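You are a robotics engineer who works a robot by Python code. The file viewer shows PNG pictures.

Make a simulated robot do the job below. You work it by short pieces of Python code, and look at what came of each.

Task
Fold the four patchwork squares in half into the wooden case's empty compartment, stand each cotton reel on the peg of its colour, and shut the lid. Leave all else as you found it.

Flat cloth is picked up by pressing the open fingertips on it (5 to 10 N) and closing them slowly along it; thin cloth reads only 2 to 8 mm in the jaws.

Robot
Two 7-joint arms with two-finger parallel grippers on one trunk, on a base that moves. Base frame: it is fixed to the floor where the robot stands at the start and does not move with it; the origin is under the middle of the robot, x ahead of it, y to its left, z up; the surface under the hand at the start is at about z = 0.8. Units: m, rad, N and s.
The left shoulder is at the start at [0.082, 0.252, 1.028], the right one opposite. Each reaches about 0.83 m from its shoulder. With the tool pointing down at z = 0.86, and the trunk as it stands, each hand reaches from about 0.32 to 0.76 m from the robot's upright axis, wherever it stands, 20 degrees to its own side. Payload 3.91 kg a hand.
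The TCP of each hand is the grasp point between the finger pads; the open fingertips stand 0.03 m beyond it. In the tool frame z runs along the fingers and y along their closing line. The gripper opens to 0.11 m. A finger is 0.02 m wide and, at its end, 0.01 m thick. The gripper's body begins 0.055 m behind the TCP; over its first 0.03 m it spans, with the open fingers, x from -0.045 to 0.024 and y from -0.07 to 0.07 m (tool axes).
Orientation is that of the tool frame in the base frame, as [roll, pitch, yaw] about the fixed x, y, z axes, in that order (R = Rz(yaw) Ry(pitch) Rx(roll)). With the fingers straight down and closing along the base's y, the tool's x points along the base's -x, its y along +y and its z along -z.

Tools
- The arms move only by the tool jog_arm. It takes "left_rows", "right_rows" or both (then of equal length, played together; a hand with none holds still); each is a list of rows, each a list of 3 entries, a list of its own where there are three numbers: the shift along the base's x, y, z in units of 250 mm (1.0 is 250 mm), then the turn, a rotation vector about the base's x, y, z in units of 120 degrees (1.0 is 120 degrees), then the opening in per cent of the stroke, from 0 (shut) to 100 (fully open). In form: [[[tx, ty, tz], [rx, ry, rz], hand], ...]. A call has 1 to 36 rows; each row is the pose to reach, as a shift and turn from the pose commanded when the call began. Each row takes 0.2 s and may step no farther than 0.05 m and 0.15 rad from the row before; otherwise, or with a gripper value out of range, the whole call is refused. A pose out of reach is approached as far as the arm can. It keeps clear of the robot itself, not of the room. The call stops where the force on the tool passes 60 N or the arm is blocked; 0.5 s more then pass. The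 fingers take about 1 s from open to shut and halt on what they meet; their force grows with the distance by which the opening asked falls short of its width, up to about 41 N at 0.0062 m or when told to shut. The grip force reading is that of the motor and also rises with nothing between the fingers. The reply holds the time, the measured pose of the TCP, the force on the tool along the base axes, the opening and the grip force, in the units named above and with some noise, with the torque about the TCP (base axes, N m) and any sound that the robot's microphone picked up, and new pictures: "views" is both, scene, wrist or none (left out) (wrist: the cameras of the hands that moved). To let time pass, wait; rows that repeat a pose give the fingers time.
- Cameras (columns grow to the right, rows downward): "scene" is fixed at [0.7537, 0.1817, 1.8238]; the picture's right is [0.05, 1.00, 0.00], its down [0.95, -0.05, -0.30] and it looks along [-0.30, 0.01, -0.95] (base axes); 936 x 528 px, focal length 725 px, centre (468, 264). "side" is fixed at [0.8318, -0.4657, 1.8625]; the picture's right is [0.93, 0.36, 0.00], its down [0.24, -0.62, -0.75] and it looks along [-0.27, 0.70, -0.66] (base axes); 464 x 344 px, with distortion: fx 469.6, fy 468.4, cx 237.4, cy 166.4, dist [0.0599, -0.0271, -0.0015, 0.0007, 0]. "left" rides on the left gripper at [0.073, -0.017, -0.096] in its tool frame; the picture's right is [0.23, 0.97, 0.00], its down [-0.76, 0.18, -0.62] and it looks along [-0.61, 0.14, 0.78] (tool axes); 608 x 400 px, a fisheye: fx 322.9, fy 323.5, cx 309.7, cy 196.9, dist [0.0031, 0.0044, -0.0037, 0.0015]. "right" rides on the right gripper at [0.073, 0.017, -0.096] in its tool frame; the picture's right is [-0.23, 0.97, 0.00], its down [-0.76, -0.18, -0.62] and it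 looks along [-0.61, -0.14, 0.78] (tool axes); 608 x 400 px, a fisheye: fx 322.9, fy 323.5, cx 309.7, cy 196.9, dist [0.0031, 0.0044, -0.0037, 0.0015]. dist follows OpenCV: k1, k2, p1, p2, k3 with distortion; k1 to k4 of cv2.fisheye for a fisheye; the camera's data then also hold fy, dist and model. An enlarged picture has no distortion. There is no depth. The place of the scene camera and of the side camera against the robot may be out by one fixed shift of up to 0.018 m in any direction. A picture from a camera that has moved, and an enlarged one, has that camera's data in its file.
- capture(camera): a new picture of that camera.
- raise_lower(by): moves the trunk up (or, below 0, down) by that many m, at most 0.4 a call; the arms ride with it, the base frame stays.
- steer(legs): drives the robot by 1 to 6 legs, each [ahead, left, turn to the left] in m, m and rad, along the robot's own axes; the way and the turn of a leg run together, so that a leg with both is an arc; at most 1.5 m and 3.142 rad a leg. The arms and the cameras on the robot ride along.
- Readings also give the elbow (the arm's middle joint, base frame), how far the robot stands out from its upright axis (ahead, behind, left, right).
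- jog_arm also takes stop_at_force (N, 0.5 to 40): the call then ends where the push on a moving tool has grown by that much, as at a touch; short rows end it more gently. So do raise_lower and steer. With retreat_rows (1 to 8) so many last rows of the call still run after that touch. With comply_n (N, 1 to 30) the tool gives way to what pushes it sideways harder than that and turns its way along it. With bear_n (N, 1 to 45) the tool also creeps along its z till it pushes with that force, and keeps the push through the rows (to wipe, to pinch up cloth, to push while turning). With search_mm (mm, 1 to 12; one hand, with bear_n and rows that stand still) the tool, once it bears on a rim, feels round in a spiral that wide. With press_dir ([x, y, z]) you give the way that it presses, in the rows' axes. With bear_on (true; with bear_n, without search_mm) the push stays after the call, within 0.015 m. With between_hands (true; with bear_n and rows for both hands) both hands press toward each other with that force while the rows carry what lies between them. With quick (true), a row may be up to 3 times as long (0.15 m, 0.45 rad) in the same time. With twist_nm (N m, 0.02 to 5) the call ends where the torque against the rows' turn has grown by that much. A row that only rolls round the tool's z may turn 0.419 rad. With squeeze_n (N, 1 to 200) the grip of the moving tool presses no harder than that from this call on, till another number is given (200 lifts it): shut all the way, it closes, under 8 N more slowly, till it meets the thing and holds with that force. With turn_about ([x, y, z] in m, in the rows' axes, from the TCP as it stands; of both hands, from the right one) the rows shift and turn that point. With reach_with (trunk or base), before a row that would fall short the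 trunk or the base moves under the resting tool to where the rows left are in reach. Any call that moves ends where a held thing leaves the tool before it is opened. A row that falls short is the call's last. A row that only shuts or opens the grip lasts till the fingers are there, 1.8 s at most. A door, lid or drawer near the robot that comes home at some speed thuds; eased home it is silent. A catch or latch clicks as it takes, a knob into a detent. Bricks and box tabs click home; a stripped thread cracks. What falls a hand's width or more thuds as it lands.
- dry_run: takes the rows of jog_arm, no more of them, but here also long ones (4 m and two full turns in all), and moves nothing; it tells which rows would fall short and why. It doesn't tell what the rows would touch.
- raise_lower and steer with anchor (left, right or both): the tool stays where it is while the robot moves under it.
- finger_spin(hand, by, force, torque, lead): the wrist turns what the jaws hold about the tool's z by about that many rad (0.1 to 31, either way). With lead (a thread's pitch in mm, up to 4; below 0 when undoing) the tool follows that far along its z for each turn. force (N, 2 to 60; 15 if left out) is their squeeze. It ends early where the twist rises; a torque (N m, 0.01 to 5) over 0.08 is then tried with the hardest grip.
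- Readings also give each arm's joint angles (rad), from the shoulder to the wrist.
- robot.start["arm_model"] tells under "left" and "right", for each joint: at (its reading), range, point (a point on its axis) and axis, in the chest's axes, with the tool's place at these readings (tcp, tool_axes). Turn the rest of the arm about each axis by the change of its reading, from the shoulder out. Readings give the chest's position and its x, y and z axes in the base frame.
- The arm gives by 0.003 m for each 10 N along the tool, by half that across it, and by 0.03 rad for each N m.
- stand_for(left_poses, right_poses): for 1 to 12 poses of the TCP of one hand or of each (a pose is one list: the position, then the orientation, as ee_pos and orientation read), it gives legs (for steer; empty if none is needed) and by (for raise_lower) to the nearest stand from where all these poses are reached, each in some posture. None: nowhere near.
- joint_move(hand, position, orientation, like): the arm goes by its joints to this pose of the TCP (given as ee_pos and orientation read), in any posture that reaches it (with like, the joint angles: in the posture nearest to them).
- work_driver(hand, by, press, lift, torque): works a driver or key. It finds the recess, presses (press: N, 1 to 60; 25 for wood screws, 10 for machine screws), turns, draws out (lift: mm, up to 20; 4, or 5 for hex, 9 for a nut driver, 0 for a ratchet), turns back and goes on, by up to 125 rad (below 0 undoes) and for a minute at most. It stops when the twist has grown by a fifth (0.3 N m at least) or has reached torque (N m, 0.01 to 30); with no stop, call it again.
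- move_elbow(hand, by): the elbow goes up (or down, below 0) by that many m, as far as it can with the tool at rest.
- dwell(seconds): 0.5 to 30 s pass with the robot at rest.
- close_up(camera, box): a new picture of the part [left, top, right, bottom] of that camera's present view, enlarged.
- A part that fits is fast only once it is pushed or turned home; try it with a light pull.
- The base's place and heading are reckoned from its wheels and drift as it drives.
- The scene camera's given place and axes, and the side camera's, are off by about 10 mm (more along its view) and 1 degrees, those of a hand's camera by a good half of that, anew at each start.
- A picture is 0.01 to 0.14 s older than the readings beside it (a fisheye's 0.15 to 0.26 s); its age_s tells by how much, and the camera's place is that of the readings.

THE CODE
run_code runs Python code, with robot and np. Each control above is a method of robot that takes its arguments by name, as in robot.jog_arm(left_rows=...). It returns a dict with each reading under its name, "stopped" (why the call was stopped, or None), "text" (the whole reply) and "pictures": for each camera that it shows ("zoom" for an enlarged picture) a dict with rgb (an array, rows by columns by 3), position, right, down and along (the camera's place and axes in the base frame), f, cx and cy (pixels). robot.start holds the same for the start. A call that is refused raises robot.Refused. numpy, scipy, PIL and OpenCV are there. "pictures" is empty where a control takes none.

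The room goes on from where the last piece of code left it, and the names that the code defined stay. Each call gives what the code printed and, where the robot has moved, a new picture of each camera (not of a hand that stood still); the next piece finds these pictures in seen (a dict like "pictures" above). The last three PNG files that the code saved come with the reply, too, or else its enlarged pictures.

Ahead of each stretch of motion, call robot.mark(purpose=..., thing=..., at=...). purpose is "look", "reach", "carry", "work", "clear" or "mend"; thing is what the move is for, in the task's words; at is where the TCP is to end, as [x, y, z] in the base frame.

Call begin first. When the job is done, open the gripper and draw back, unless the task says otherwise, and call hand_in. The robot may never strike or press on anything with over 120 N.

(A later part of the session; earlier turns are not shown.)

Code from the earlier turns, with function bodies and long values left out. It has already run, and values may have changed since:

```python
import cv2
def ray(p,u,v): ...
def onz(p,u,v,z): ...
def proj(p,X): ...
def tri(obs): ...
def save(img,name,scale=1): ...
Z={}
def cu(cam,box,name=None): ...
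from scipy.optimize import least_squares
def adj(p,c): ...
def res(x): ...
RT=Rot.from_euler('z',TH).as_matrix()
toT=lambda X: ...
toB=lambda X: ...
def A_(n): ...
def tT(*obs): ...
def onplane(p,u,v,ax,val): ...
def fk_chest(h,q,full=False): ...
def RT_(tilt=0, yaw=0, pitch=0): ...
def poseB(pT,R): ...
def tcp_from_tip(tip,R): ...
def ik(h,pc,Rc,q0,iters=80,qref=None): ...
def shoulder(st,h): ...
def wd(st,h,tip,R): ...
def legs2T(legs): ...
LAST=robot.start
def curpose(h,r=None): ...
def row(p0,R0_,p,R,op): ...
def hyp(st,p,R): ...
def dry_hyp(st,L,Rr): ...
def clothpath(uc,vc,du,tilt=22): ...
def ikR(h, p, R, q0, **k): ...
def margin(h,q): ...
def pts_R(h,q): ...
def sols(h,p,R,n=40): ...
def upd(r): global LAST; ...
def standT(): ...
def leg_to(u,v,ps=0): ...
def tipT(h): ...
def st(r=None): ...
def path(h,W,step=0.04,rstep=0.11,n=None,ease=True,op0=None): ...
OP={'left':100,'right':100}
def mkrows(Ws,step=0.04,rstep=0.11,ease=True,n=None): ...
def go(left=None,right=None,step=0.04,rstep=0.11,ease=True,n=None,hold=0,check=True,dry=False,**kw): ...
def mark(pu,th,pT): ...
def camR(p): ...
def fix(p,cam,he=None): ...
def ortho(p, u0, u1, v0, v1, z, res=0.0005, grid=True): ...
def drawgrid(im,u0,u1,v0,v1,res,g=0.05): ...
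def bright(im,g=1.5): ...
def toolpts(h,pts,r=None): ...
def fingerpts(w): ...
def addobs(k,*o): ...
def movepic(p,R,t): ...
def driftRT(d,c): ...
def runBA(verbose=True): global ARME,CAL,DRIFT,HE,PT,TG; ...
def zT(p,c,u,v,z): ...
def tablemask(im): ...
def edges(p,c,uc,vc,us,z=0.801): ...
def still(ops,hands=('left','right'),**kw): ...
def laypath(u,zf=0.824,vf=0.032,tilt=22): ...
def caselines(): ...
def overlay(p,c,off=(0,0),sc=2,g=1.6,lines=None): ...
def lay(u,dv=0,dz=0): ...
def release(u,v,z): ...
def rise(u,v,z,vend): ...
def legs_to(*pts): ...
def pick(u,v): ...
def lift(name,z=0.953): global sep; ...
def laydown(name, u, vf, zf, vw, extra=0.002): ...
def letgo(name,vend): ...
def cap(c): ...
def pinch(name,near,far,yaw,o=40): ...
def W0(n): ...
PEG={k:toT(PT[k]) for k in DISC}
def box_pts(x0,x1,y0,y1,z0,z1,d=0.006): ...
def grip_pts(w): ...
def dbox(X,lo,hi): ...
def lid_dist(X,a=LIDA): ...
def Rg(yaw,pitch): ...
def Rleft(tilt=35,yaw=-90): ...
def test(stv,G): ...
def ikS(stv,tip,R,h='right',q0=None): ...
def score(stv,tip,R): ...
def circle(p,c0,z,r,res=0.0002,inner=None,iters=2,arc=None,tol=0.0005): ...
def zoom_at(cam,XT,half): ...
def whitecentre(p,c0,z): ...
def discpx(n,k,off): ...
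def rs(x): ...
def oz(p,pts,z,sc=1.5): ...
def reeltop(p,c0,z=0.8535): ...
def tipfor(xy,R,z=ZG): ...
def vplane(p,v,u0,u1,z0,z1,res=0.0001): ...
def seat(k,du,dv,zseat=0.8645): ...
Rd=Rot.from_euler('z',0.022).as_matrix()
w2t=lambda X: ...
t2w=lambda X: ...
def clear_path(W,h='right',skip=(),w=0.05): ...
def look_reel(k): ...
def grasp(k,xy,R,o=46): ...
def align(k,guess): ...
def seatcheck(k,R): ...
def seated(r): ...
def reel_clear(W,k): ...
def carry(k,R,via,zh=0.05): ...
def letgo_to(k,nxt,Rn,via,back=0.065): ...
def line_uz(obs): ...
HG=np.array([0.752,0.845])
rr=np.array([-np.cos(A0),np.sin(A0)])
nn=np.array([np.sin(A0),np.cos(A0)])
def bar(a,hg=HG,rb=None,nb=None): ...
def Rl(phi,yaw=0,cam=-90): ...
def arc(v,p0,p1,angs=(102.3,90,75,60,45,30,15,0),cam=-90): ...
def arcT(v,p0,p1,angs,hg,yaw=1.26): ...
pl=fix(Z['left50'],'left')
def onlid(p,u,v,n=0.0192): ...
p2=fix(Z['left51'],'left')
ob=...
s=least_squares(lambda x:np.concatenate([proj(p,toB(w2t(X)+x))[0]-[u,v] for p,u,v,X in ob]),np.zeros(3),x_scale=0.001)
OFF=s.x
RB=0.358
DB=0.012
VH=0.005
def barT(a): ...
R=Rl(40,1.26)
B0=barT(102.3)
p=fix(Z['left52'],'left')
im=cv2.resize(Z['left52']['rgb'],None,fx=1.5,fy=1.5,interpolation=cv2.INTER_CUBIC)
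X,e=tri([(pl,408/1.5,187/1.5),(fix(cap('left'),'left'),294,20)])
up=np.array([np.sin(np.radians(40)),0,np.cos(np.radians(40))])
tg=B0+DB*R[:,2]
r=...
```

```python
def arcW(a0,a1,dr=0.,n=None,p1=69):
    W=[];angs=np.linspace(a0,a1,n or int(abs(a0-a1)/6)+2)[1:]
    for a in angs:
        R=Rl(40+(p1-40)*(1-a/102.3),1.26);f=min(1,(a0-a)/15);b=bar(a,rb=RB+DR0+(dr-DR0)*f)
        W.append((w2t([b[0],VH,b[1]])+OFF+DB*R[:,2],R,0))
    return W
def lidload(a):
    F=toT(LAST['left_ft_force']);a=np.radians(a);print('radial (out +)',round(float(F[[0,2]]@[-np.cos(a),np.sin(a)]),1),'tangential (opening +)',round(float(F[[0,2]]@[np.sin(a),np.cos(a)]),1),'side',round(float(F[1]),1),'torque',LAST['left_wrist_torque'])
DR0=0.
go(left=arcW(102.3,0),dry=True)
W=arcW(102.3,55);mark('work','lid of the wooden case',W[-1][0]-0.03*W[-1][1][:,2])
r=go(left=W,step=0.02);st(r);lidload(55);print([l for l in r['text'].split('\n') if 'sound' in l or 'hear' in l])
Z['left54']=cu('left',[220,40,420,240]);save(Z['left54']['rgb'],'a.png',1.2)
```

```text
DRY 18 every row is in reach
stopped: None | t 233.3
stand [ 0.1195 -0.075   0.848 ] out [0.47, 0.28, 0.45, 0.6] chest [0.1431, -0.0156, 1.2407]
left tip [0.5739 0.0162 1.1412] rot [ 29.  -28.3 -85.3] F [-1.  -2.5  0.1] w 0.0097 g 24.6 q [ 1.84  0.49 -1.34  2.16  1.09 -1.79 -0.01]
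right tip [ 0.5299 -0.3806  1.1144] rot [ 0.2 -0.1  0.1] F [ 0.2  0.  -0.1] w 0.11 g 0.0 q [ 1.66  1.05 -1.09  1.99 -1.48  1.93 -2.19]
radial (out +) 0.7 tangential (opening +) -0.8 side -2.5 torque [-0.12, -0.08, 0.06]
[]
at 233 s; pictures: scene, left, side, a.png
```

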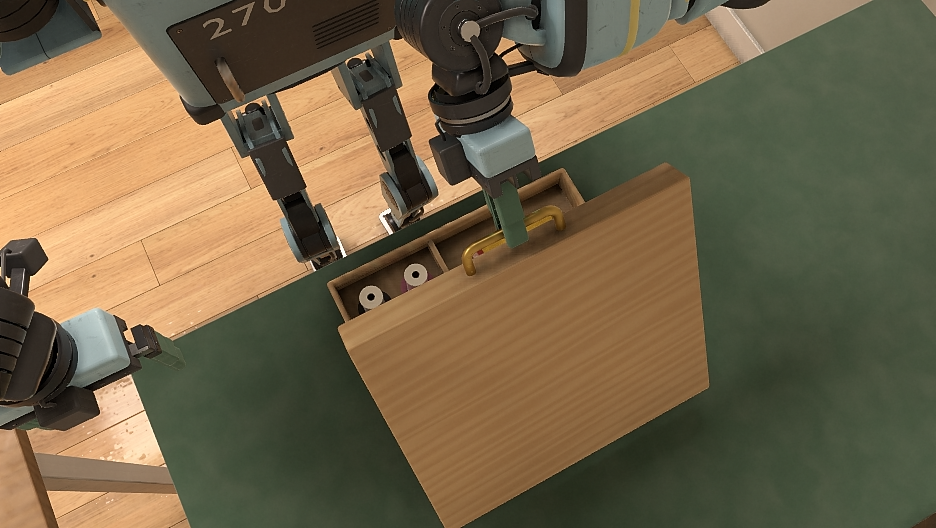

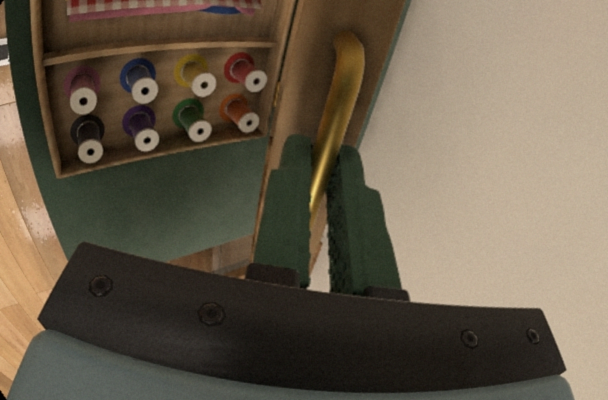

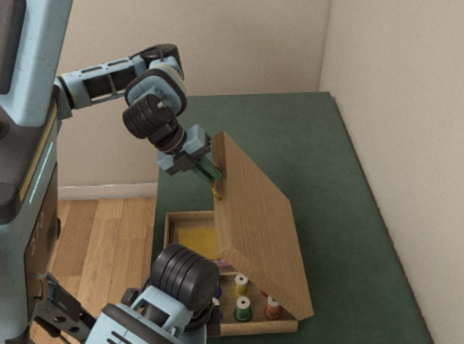

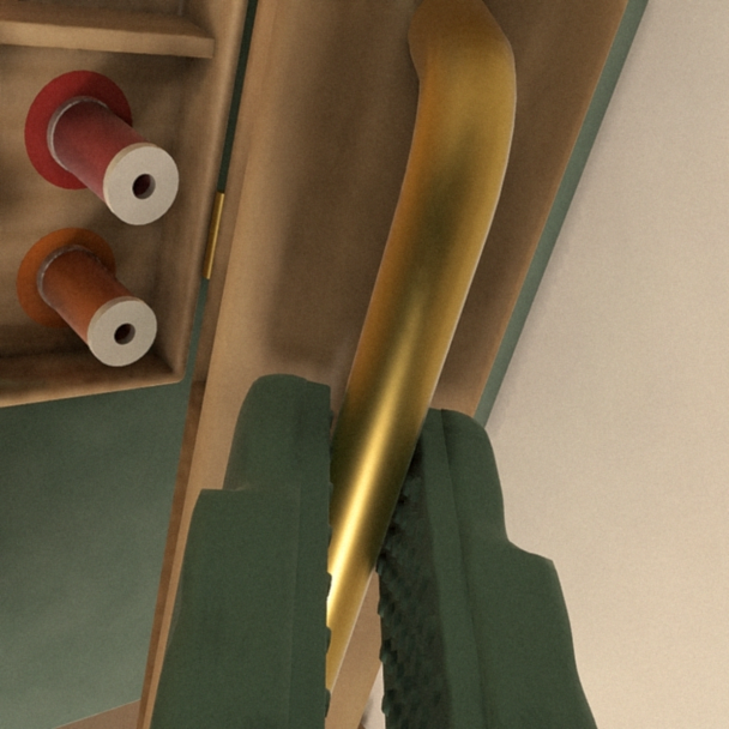

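```python
W=arcW(55,5);mark('work','lid of the wooden case',W[-1][0]-0.03*W[-1][1][:,2])
r=go(left=W,step=0.02);st(r);lidload(5)
F=np.linalg.norm(LAST['left_ft_force'])
if r['stopped'] is None and F<12:
    W=arcW(5,-1.0,n=4);mark('work','lid of the wooden case',W[-1][0]-0.03*W[-1][1][:,2])
    r=go(left=W,step=0.004,stop_at_force=5);st(r);lidload(0);print(r['text'][:300]);print([l for l in r['text'].split('\n') if 'sound' in l or 'hear' in l])
Z['left55']=cu('left',[120,0,480,300]);save(bright(Z['left55']['rgb'],1.3),'a.png',1.5);save(cu('side',[140,190,320,344])['rgb'],'b.png',2)
```

```text
stopped: None | t 237.4
stand [ 0.1195 -0.075   0.848 ] out [0.46, 0.28, 0.44, 0.6] chest [0.1431, -0.0155, 1.2411]
left tip [0.4086 0.0132 0.8814] rot [ 17.6 -18.  -87.3] F [ 1.7 -3.1 -1.9] w 0.0097 g 24.1 q [ 1.48  0.44 -1.91  2.39  0.66 -1.65  0.48]
right tip [ 0.5301 -0.3806  1.115 ] rot [ 0.2 -0.1  0.1] F [-0.   0.2  0.1] w 0.11 g 0.1 q [ 1.66  1.05 -1.09  1.99 -1.48  1.93 -2.19]
radial (out +) -1.8 tangential (opening +) -1.7 side -3.1 torque [-0.22, -0.18, 0.24]
stopped: stopped in row 5 (left hand): the force on the tool changed by as much as was asked; the commanded pose now lies on the row's line, as far along as the tool got | t 238.9
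stand [ 0.1195 -0.075   0.848 ] out [0.46, 0.28, 0.44, 0.6] chest [0.1437, -0.0152, 1.241]
left tip [0.4075 0.0132 0.8744] rot [ 17.1 -17.3 -87.3] F [ 4.1 -4.3 -2.6] w 0.0097 g 24.0 q [ 1.47  0.44 -1.92  2.38  0.66 -1.64  0.47]
right tip [ 0.5306 -0.3807  1.1145] rot [ 0.2 -0.1  0.1] F [ 0.1 -0.2  0.3] w 0.11 g 0.1 q [ 1.66  1.05 -1.09  1.99 -1.48  1.93 -2.19]
radial (out +) -4.1 tangential (opening +) -2.6 side -4.3 torque [-0.06, -0.13, 0.28]
time: 238.9
left_ee_pos: [0.3549, 0.1768, 0.9022]
left_orientation: [2.758, 0.007, 2.026]
left_ft_force: [5.5, -2.2, -2.6]
left_wrist_torque: [-0.06, -0.13, 0.28]
left_grip_width: 0.0097
left_grasp_force: 24.0
left_joint angles: [1.47, 0.438, -1.918, 2.379, 0.661, -1.641, 0.469]
left_elbow: [0.2671,
[]
at 239 s; pictures: scene, left, side, a.png, b.png
```

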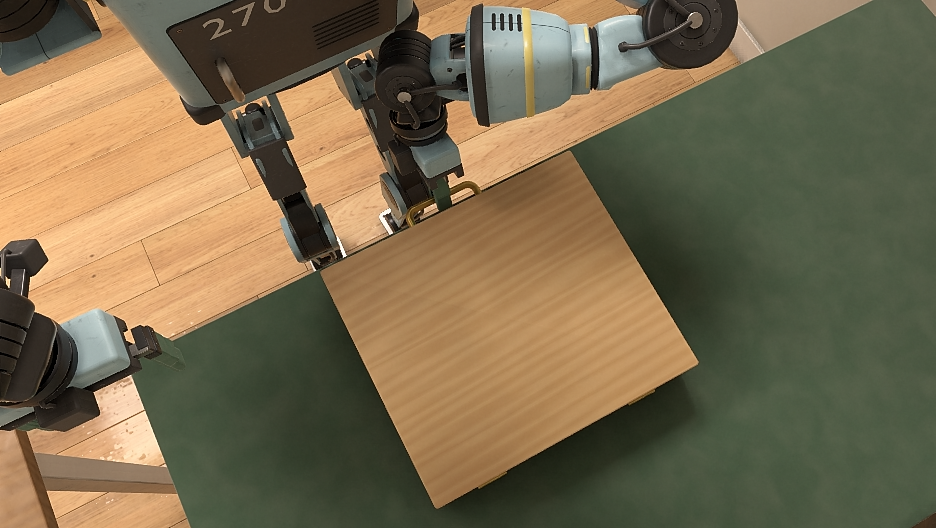

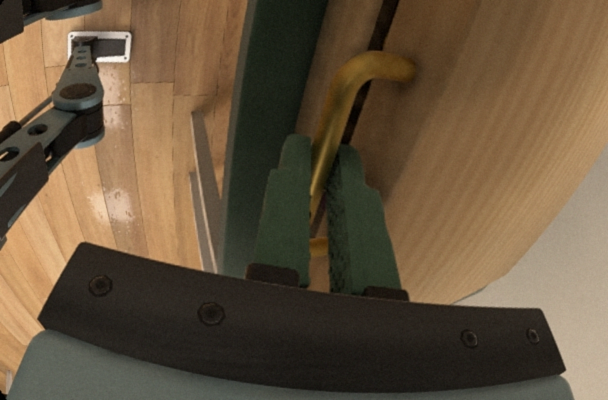

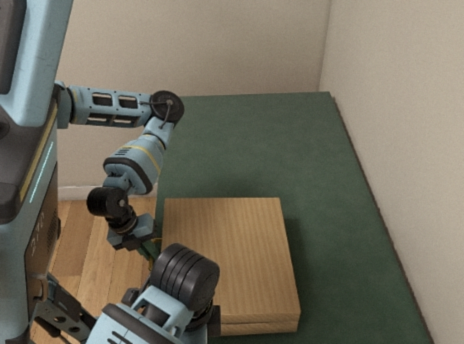

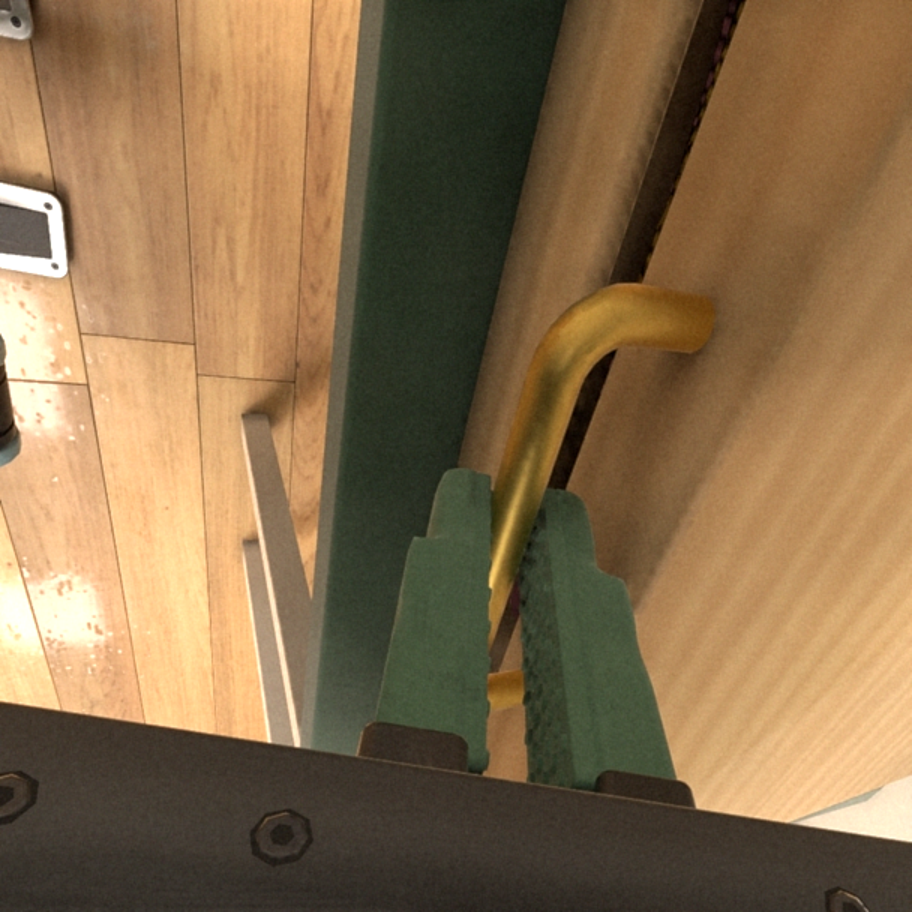

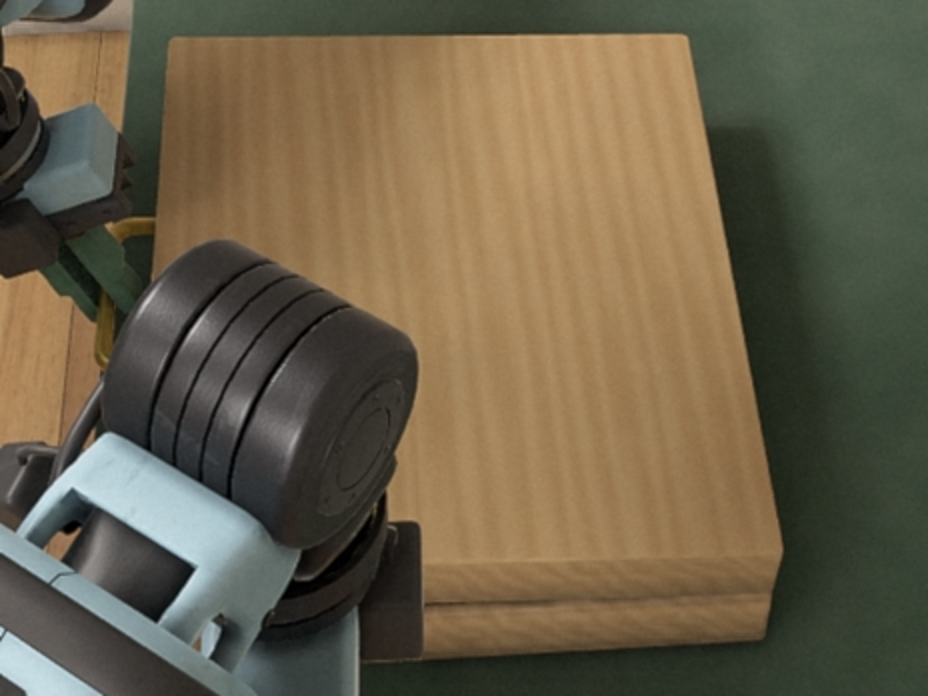

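```python
W=[(t+[0.0012,-0.0012,0],R,o) for t,R,o in arcW(3.9,-0.8,n=4)];mark('work','lid of the wooden case',W[-1][0]-0.03*W[-1][1][:,2])
r=go(left=W,step=0.004,stop_at_force=7);st(r);lidload(0);print([l for l in r['text'].split('\n') if 'sound' in l or 'hear' in l])
Z['left55']=cu('left',[120,0,480,300]);save(bright(Z['left55']['rgb'],1.3),'a.png',1.5);save(cu('side',[190,290,310,344])['rgb'],'b.png',2)
```

```text
stopped: stopped in row 7 (left hand): the force on the tool changed by as much as was asked; the commanded pose now lies on the row's line, as far along as the tool got | t 240.9
stand [ 0.1195 -0.075   0.848 ] out [0.46, 0.28, 0.44, 0.6] chest [0.1435, -0.015, 1.241]
left tip [0.4058 0.0138 0.8587] rot [ 17.2 -15.9 -87.3] F [ 4.6 -1.7 -2.8] w 0.0097 g 24.7 q [ 1.44  0.43 -1.93  2.34  0.65 -1.63  0.46]
right tip [ 0.5305 -0.3806  1.1147] rot [ 0.1 -0.1  0.1] F [ 0.  -0.2  0. ] w 0.11 g 0.0 q [ 1.66  1.05 -1.09  1.99 -1.48  1.93 -2.19]
radial (out +) -4.6 tangential (opening +) -2.8 side -1.7 torque [-0.07, -0.14, 0.35]
[]
at 241 s; pictures: scene, left, side, a.png, b.png
```

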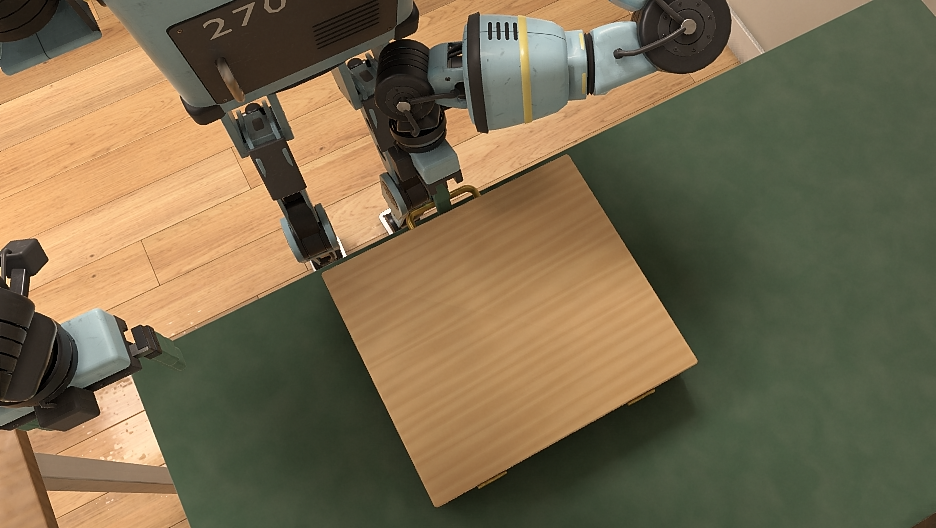

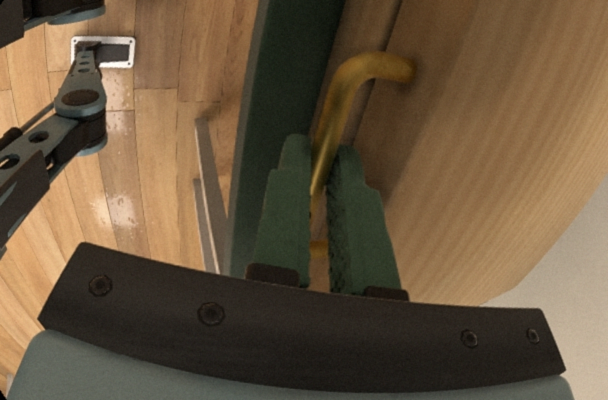

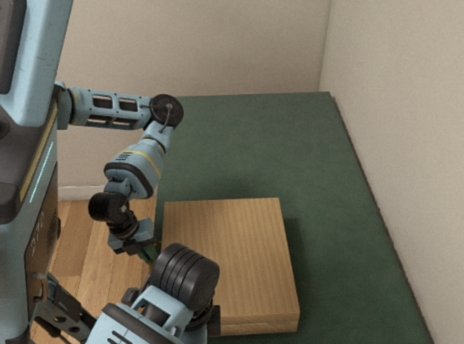

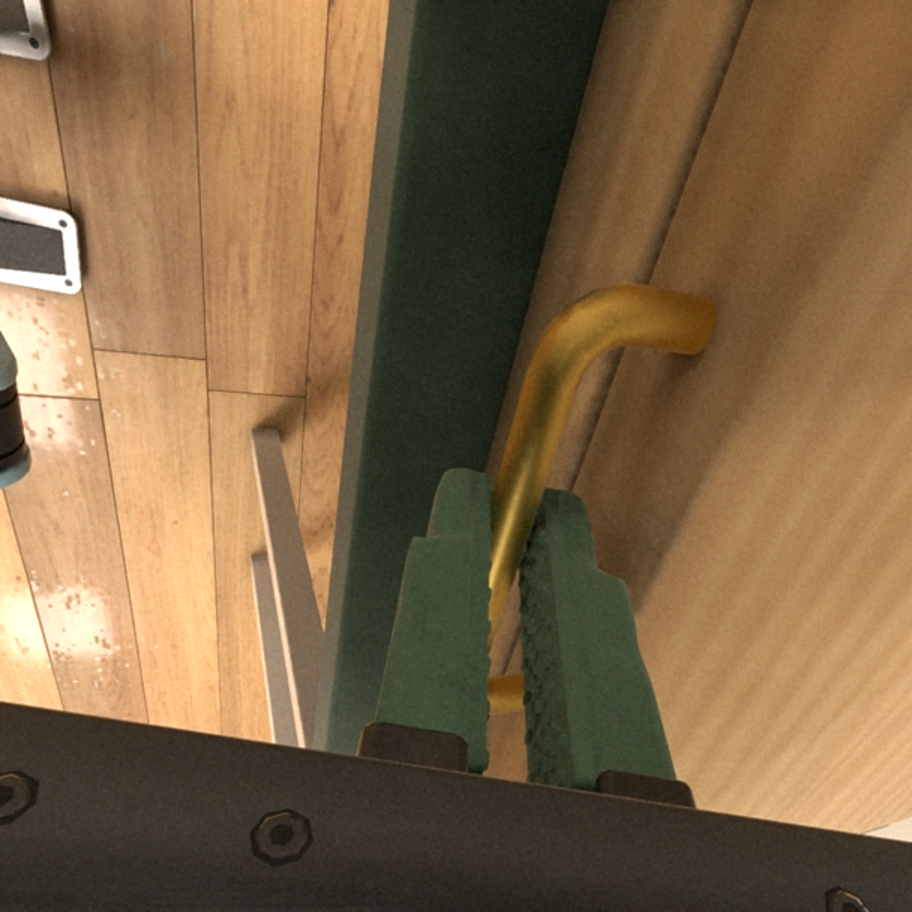

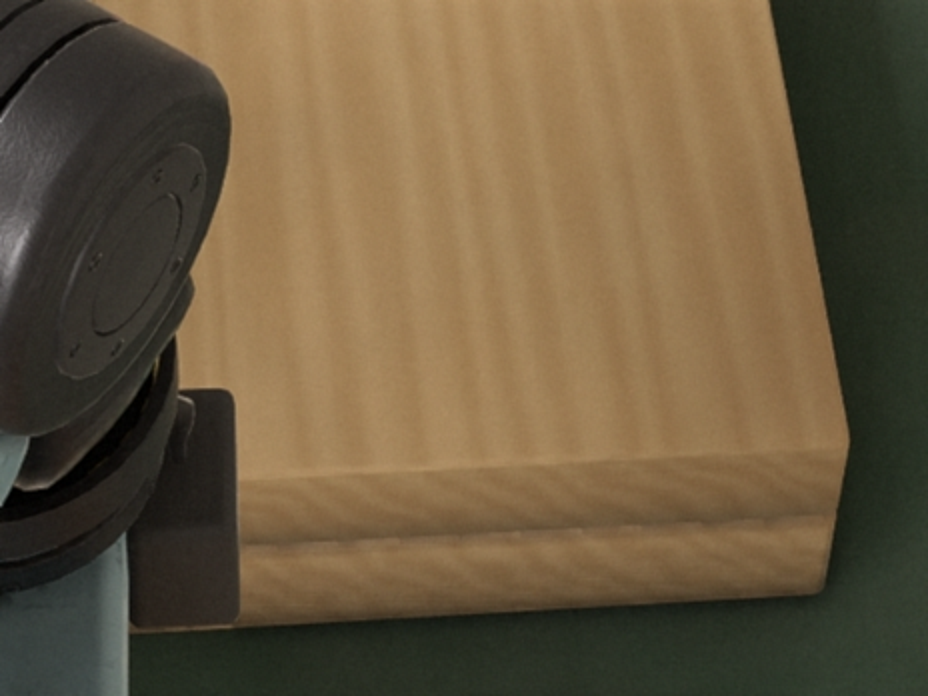

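```python
Z['scene15']=cu('scene',[520,120,740,400]);Z['side15']=cu('side',[150,180,300,240])
save(Z['scene15']['rgb'],'a.png');save(Z['side15']['rgb'],'b.png',2)
r=upd(robot.dwell(seconds=0.5));st(r);print([l for l in r['text'].split('\n') if 'mean' in l])
```

```text
stopped: None | t 241.4
stand [ 0.1196 -0.0751  0.848 ] out [0.46, 0.28, 0.44, 0.6] chest [0.1439, -0.0148, 1.241]
left tip [0.4057 0.0138 0.8588] rot [ 17.1 -15.9 -87.4] F [ 6.9 -1.2 -2.9] w 0.0097 g 24.1 q [ 1.44  0.43 -1.93  2.34  0.65 -1.63  0.46]
right tip [ 0.5309 -0.3805  1.1145] rot [0.1 0.  0.1] F [ 0.1 -0.2 -0.1] w 0.11 g 0.1 q [ 1.66  1.05 -1.09  1.99 -1.48  1.93 -2.19]
['left_mean force: [5.53, 1.31, -2.68]', 'right_mean force: [0.16, -0.06, 0.01]']
at 241 s; pictures: scene, side, a.png, b.png
```

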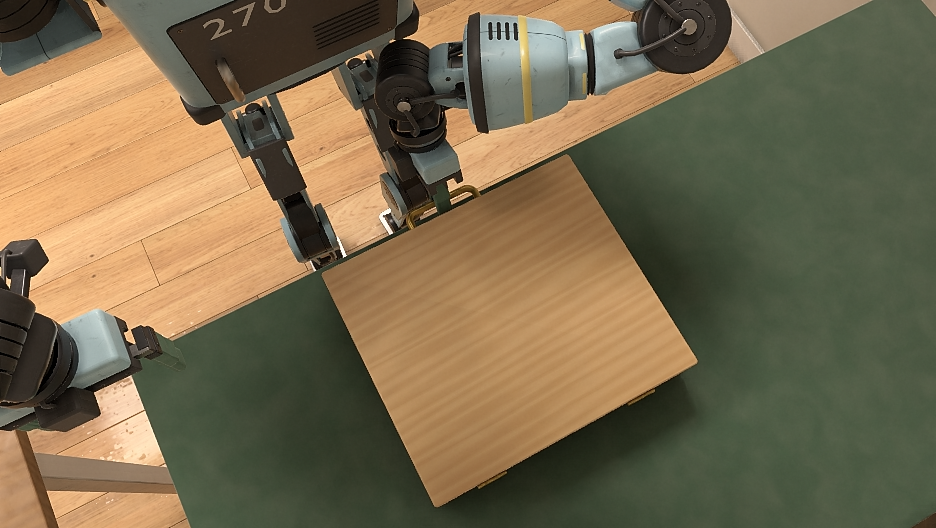

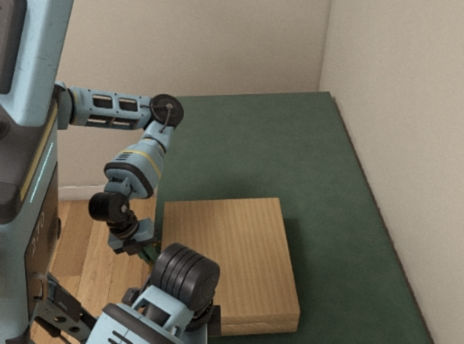

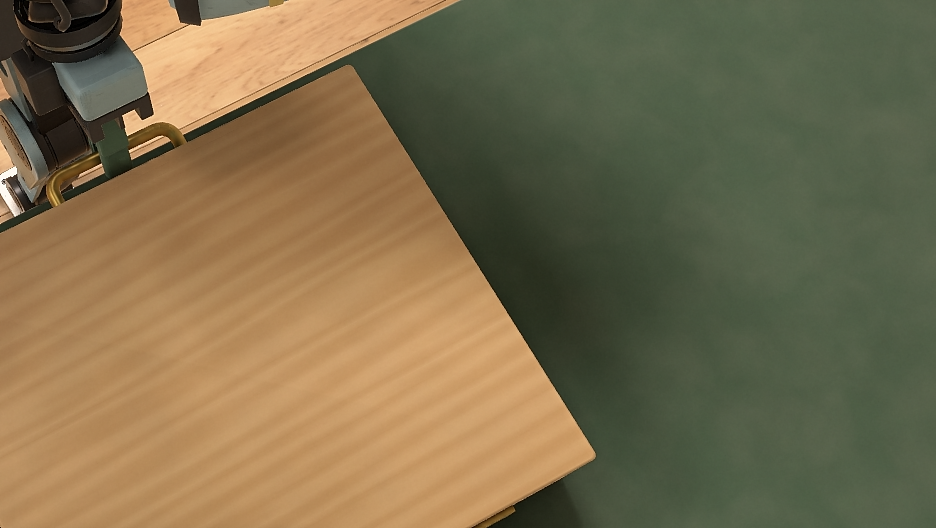

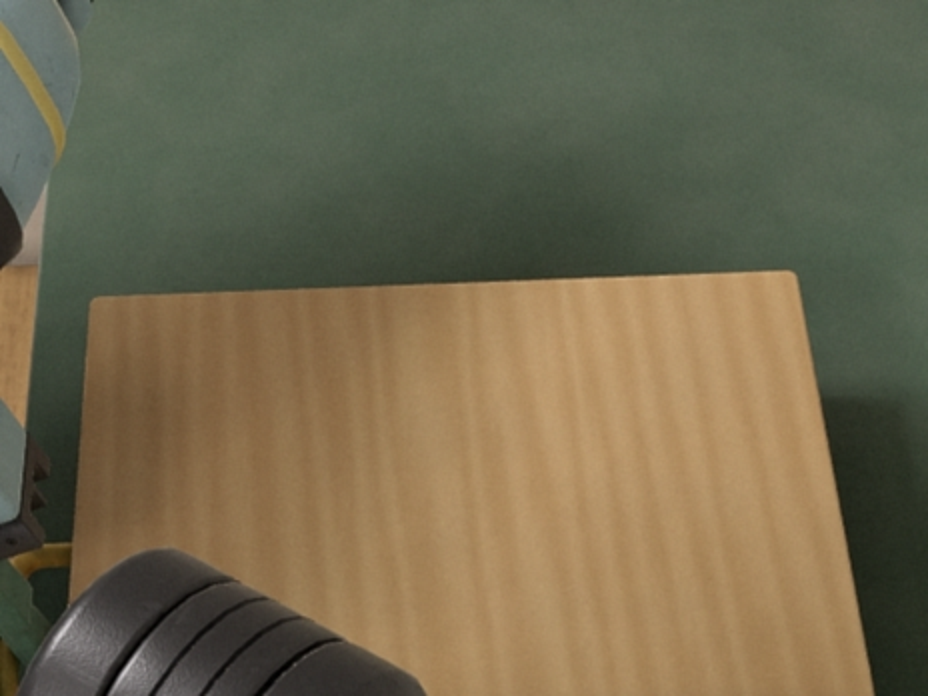

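```python
print(tT(('scene15',352,64),('side15',90/2,297/2)),tT(('scene15',597,458),('side15',797/2,270/2)))
```

```text
(array([0.4202, 0.1914, 0.8832]), array([0.001, 0.001])) (array([0.7503, 0.1889, 0.8869]), array([0.0003, 0.0003]))
at 241 s; pictures: none, as the robot has not moved
```

```python
import inspect
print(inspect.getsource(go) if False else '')
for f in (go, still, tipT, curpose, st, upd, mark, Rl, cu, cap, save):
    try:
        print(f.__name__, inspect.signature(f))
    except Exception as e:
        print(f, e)
print(tipT('left'), RT.T@curpose('left')[1])
print(Rl(69,1.26))
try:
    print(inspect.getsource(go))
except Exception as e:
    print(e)
```

```text
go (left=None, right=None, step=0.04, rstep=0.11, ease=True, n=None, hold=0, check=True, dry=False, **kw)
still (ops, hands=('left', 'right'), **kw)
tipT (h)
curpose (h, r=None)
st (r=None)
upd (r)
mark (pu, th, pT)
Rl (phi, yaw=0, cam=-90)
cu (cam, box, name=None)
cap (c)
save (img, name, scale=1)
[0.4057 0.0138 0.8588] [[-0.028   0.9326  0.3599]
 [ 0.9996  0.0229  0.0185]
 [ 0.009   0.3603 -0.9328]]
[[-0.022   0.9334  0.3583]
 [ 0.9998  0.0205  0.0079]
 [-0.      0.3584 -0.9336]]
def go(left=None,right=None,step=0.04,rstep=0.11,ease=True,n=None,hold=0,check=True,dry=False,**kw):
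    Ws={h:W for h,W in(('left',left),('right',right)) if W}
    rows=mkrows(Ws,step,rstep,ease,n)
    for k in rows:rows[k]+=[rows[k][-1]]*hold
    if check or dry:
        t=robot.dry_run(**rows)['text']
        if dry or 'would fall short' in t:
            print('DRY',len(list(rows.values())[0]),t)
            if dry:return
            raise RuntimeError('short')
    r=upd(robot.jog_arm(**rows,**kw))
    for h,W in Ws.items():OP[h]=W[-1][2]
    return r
at 241 s; pictures: none, as the robot has not moved
```

```python
p=tipT('left'); R=Rl(69,1.26)
tgt=p+np.array([0.001,0,-0.007])
mark('work','lid',tgt)
r=go(left=[(tgt,R,OP['left'])],n=5,ease=False,hold=2,stop_at_force=9)
print(r['text'])
print(tipT('left'))
```

```text
time: 242.9
left_ee_pos: [0.3536, 0.1765, 0.8867]
left_orientation: [2.778, -0.007, 2.03]
left_ft_force: [2.8, 0.6, -2.3]
left_wrist_torque: [-0.05, -0.08, 0.34]
left_grip_width: 0.0097
left_grasp_force: 24.2
left_joint angles: [1.44, 0.431, -1.929, 2.34, 0.654, -1.627, 0.456]
left_elbow: [0.265, 0.448, 1.1149]
right_ee_pos: [0.6405, -0.1253, 1.1449]
right_orientation: [3.14, 0.002, -2.711]
right_ft_force: [0.1, -0.1, -0.2]
right_wrist_torque: [0.01, 0.02, 0.01]
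right_grip_width: 0.11
right_grasp_force: 0.1
right_joint angles: [1.663, 1.051, -1.086, 1.991, -1.482, 1.929, -2.189]
right_elbow: [0.5579, -0.4021, 1.224]
left joints allow a turn about the tool's z of: [4.189, -3.84]
trunk travel left (down, up): [-0.489, 0.025]
robot x, y, heading: [0.1399, -0.0185, 0.444]
stands out: [0.46, 0.28, 0.44, 0.6]
chest position: [0.1433, -0.015, 1.241]
chest axes: [[0.8786, 0.4188, -0.2296], [-0.4303, 0.9027, 0.0], [0.2072, 0.0988, 0.9733]]
stops so far: 1
stopped in row 5 (left hand): the force on the tool changed by as much as was asked; the commanded pose now lies on the row's line, as far along as the tool got
[0.4056 0.0139 0.8587]
at 243 s; pictures: scene, side
```

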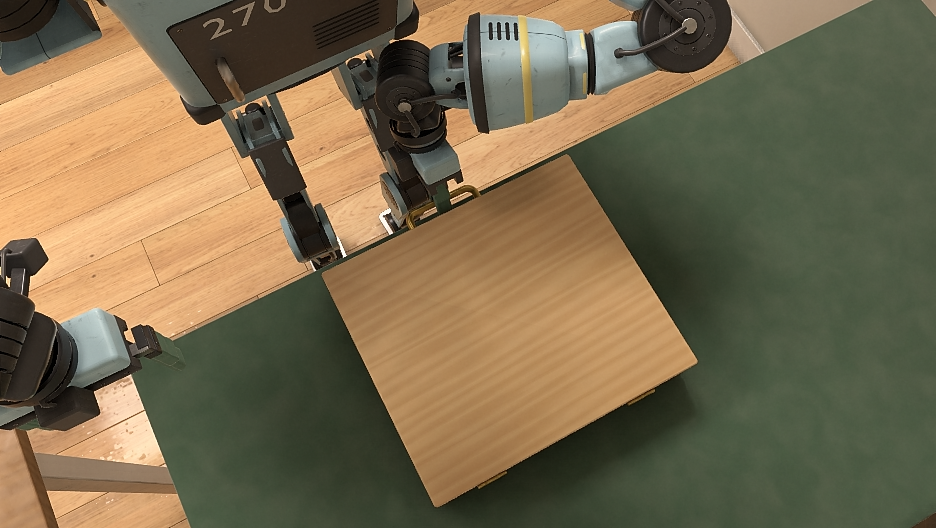

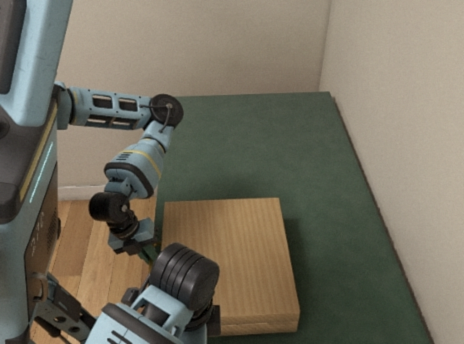

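```python
p=tipT('left'); R=Rl(69,1.26)
back=p-0.055*R[:,2]
mark('clear','lid',back)
r=still([18],hands=('left',))
print(r['left_grip_width'], r['left_ft_force'], tipT('left'))
p=tipT('left')
r=go(left=[(back,R,18)],step=0.02,views='both')
print(r['text'])
print(tipT('left'))
```

```text
0.0198 [0.0, -0.1, -0.2] [0.4053 0.0129 0.8576]
time: 245.8
left_ee_pos: [0.3343, 0.1675, 0.9353]
left_orientation: [2.78, 0.004, 2.017]
left_ft_force: [-0.1, -0.2, -0.4]
left_wrist_torque: [0.04, -0.02, 0.02]
left_grip_width: 0.0198
left_grasp_force: 0.0
left_joint angles: [1.482, 0.421, -1.841, 2.478, 0.761, -1.742, 0.506]
left_elbow: [0.2731, 0.4469, 1.1291]
right_ee_pos: [0.6402, -0.1256, 1.1446]
right_orientation: [3.14, 0.002, -2.711]
right_ft_force: [0.0, 0.2, 0.0]
right_wrist_torque: [-0.02, 0.0, 0.01]
right_grip_width: 0.11
right_grasp_force: 0.1
right_joint angles: [1.663, 1.051, -1.086, 1.991, -1.482, 1.929, -2.189]
right_elbow: [0.5579, -0.4021, 1.224]
left joints allow a turn about the tool's z of: [3.84, -2.793]
trunk travel left (down, up): [-0.489, 0.025]
robot x, y, heading: [0.1399, -0.0185, 0.444]
stands out: [0.46, 0.28, 0.43, 0.6]
chest position: [0.1428, -0.0152, 1.2408]
chest axes: [[0.8786, 0.4189, -0.2292], [-0.4303, 0.9027, 0.0], [0.2069, 0.0986, 0.9734]]
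stops so far: 1
[0.3843 0.0133 0.9072]
at 246 s; pictures: scene, left, side
```

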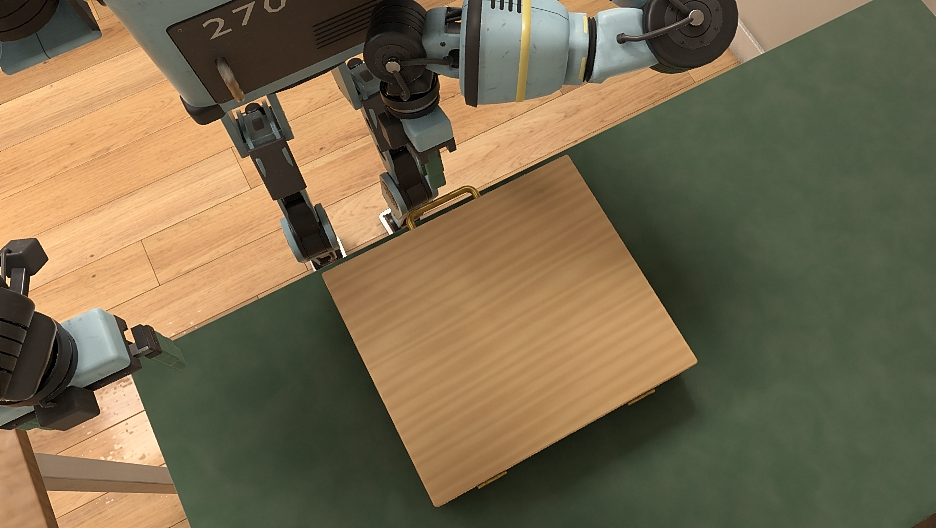

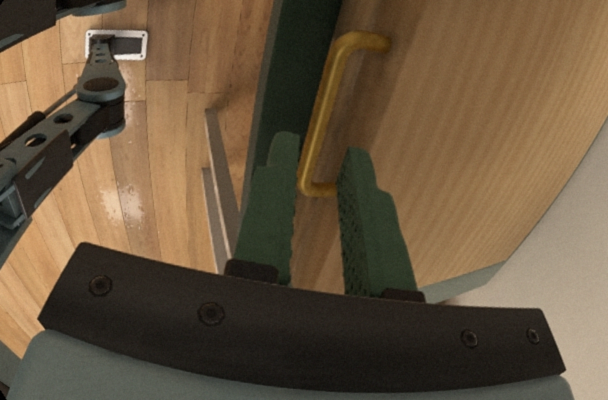

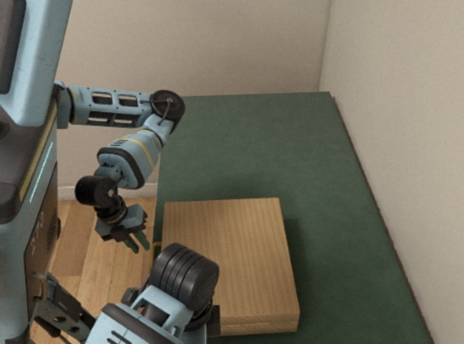

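```python
a=robot.close_up(camera='left',box=[270,0,450,200])['pictures']['zoom']['rgb']
from PIL import Image
def gam(a,g=0.55): return (255*(a/255.)**g).astype(np.uint8)
Image.fromarray(gam(a)).save('seamL.png')
b=robot.close_up(camera='side',box=[200,285,310,344])['pictures']['zoom']['rgb']
Image.fromarray(b).save('seamS.png')
c=robot.close_up(camera='right',box=[0,0,608,400])['pictures']['zoom']['rgb']
Image.fromarray(c).save('seamR.png')
```

```text
at 246 s; pictures: seamL.png, seamS.png, seamR.png
```

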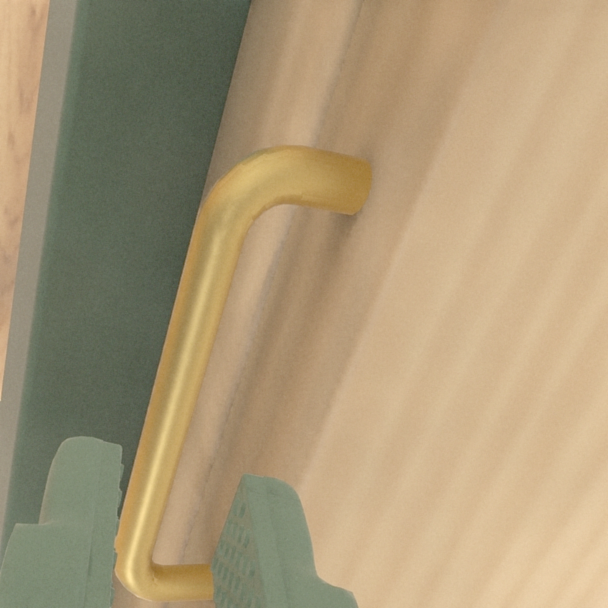

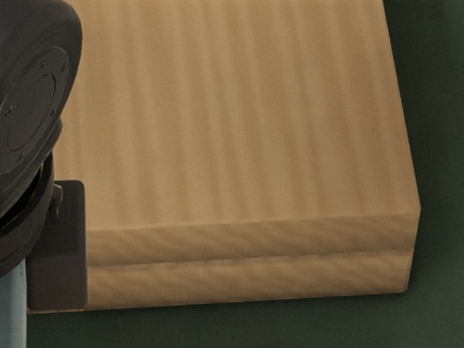

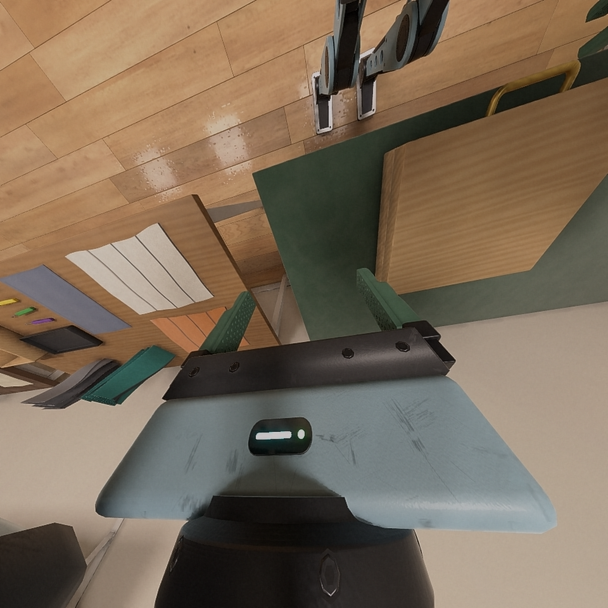

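```python
p=tipT('left')
W=[(np.array([0.392,0.05,0.965]),Rl(72,1.26),45),(np.array([0.43,0.17,1.04]),Rl(80,1.26),100)]
go(left=W,dry=True)
```

```text
DRY 7 left hand would fall short: row 2, 3, 4, 5, 6, 7 (row 2: joint 4 at its end (1 is at the shoulder); short by 0.037 m and 0.017 rad; the last pose is in reach with the trunk moved by -0.15 m; with reach_with the robot looks for a place from which the rows are in reach)
at 246 s; pictures: scene, side
```

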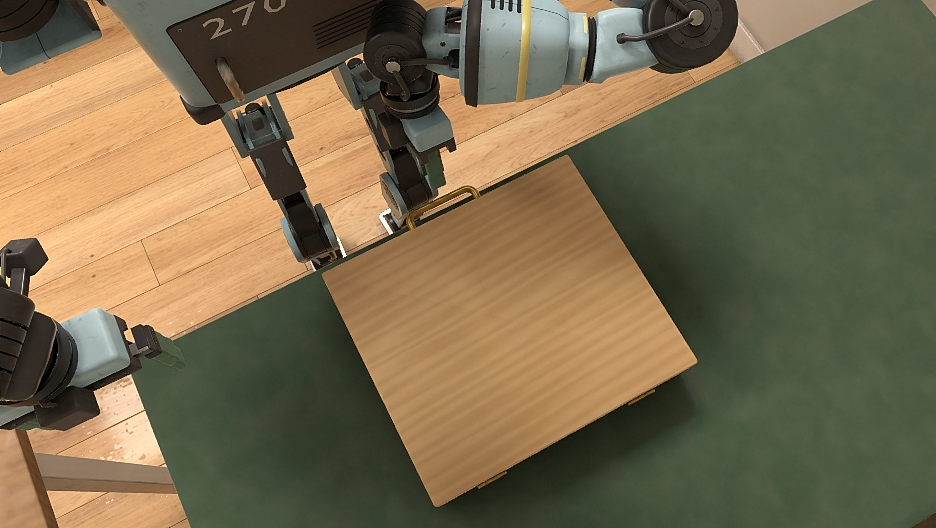

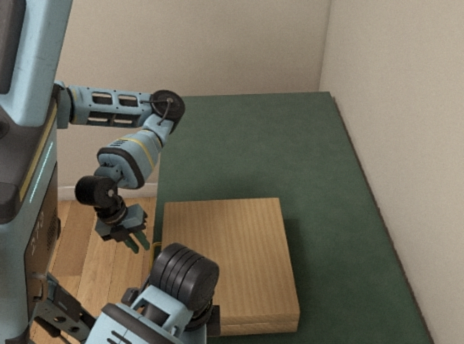

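```python
cands=[
[(np.array([0.43,0.03,0.955]),Rl(69,1.26),30),(np.array([0.52,0.16,1.03]),Rl(69,1.26),100)],
[(np.array([0.42,0.02,0.955]),Rl(66,1.26),25),(np.array([0.53,0.15,1.04]),Rl(64,1.26),100)],
[(np.array([0.41,0.02,0.945]),Rl(66,1.26),25),(np.array([0.50,0.20,1.02]),Rl(64,1.26),100)],
]
for W in cands: go(left=W,dry=True)
```

```text
DRY 8 every row is in reach
DRY 8 every row is in reach
DRY 9 left hand would fall short: row 5, 6, 7, 8, 9 (row 5: joint 4 at its end (1 is at the shoulder); short by 0.034 m and 0.017 rad; another posture of the arm reaches the last pose; with reach_with the robot looks for a place from which the rows are in reach)
at 246 s; pictures: scene, side
```

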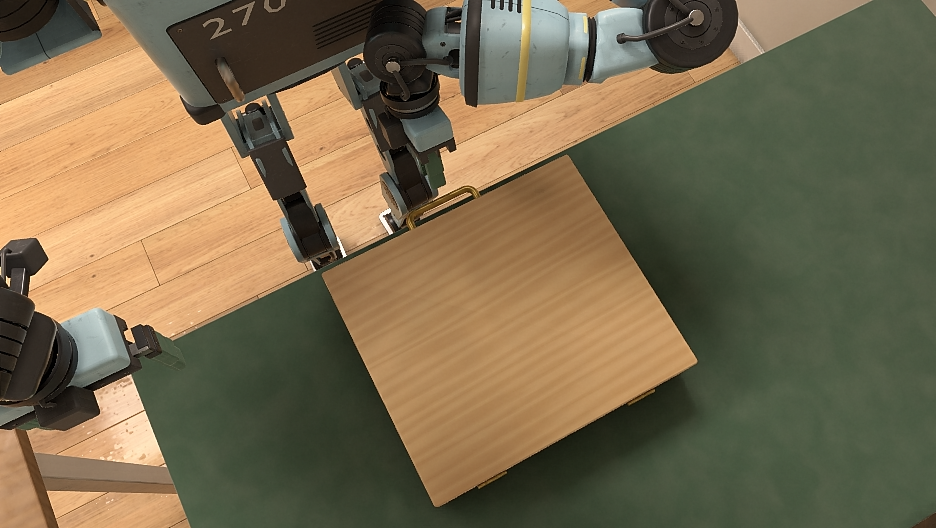

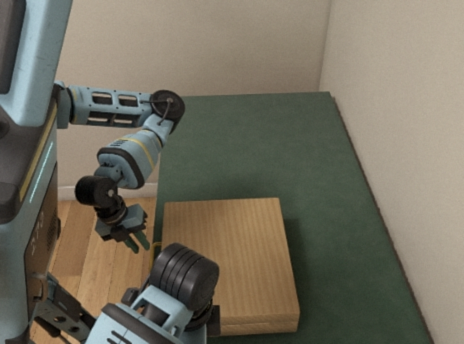

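```python
W=cands[1]
mark('clear','lid',W[-1][0])
r=go(left=W,views='both')
print(r['text'])
a=robot.close_up(camera='scene',box=[300,130,720,528])['pictures']['zoom']['rgb']
Image.fromarray(a).save('final_scene.png')
b=robot.close_up(camera='side',box=[140,180,320,344])['pictures']['zoom']['rgb']
Image.fromarray(b).save('final_side.png')
```

```text
time: 247.8
left_ee_pos: [0.4068, 0.3507, 1.0675]
left_orientation: [2.686, -0.005, 2.02]
left_ft_force: [0.2, -0.4, -0.3]
left_wrist_torque: [0.06, 0.02, 0.06]
left_grip_width: 0.11
left_grasp_force: 0.0
left_joint angles: [1.785, 0.984, -1.548, 2.377, 1.122, -1.51, -0.166]
left_elbow: [0.128, 0.5459, 1.2341]
right_ee_pos: [0.6401, -0.1257, 1.1446]
right_orientation: [3.14, 0.002, -2.711]
right_ft_force: [-0.3, 0.4, 0.1]
right_wrist_torque: [-0.05, -0.05, 0.01]
right_grip_width: 0.11
right_grasp_force: 0.0
right_joint angles: [1.662, 1.051, -1.087, 1.99, -1.484, 1.927, -2.189]
right_elbow: [0.5571, -0.402, 1.2239]
left joints allow a turn about the tool's z of: [2.967, -3.491]
trunk travel left (down, up): [-0.489, 0.025]
robot x, y, heading: [0.1399, -0.0185, 0.444]
stands out: [0.47, 0.28, 0.58, 0.6]
chest position: [0.1424, -0.0153, 1.2412]
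chest axes: [[0.879, 0.4191, -0.2274], [-0.4303, 0.9027, 0.0], [0.2052, 0.0978, 0.9738]]
stops so far: 1
at 248 s; pictures: scene, left, side, final_scene.png, final_side.png
```

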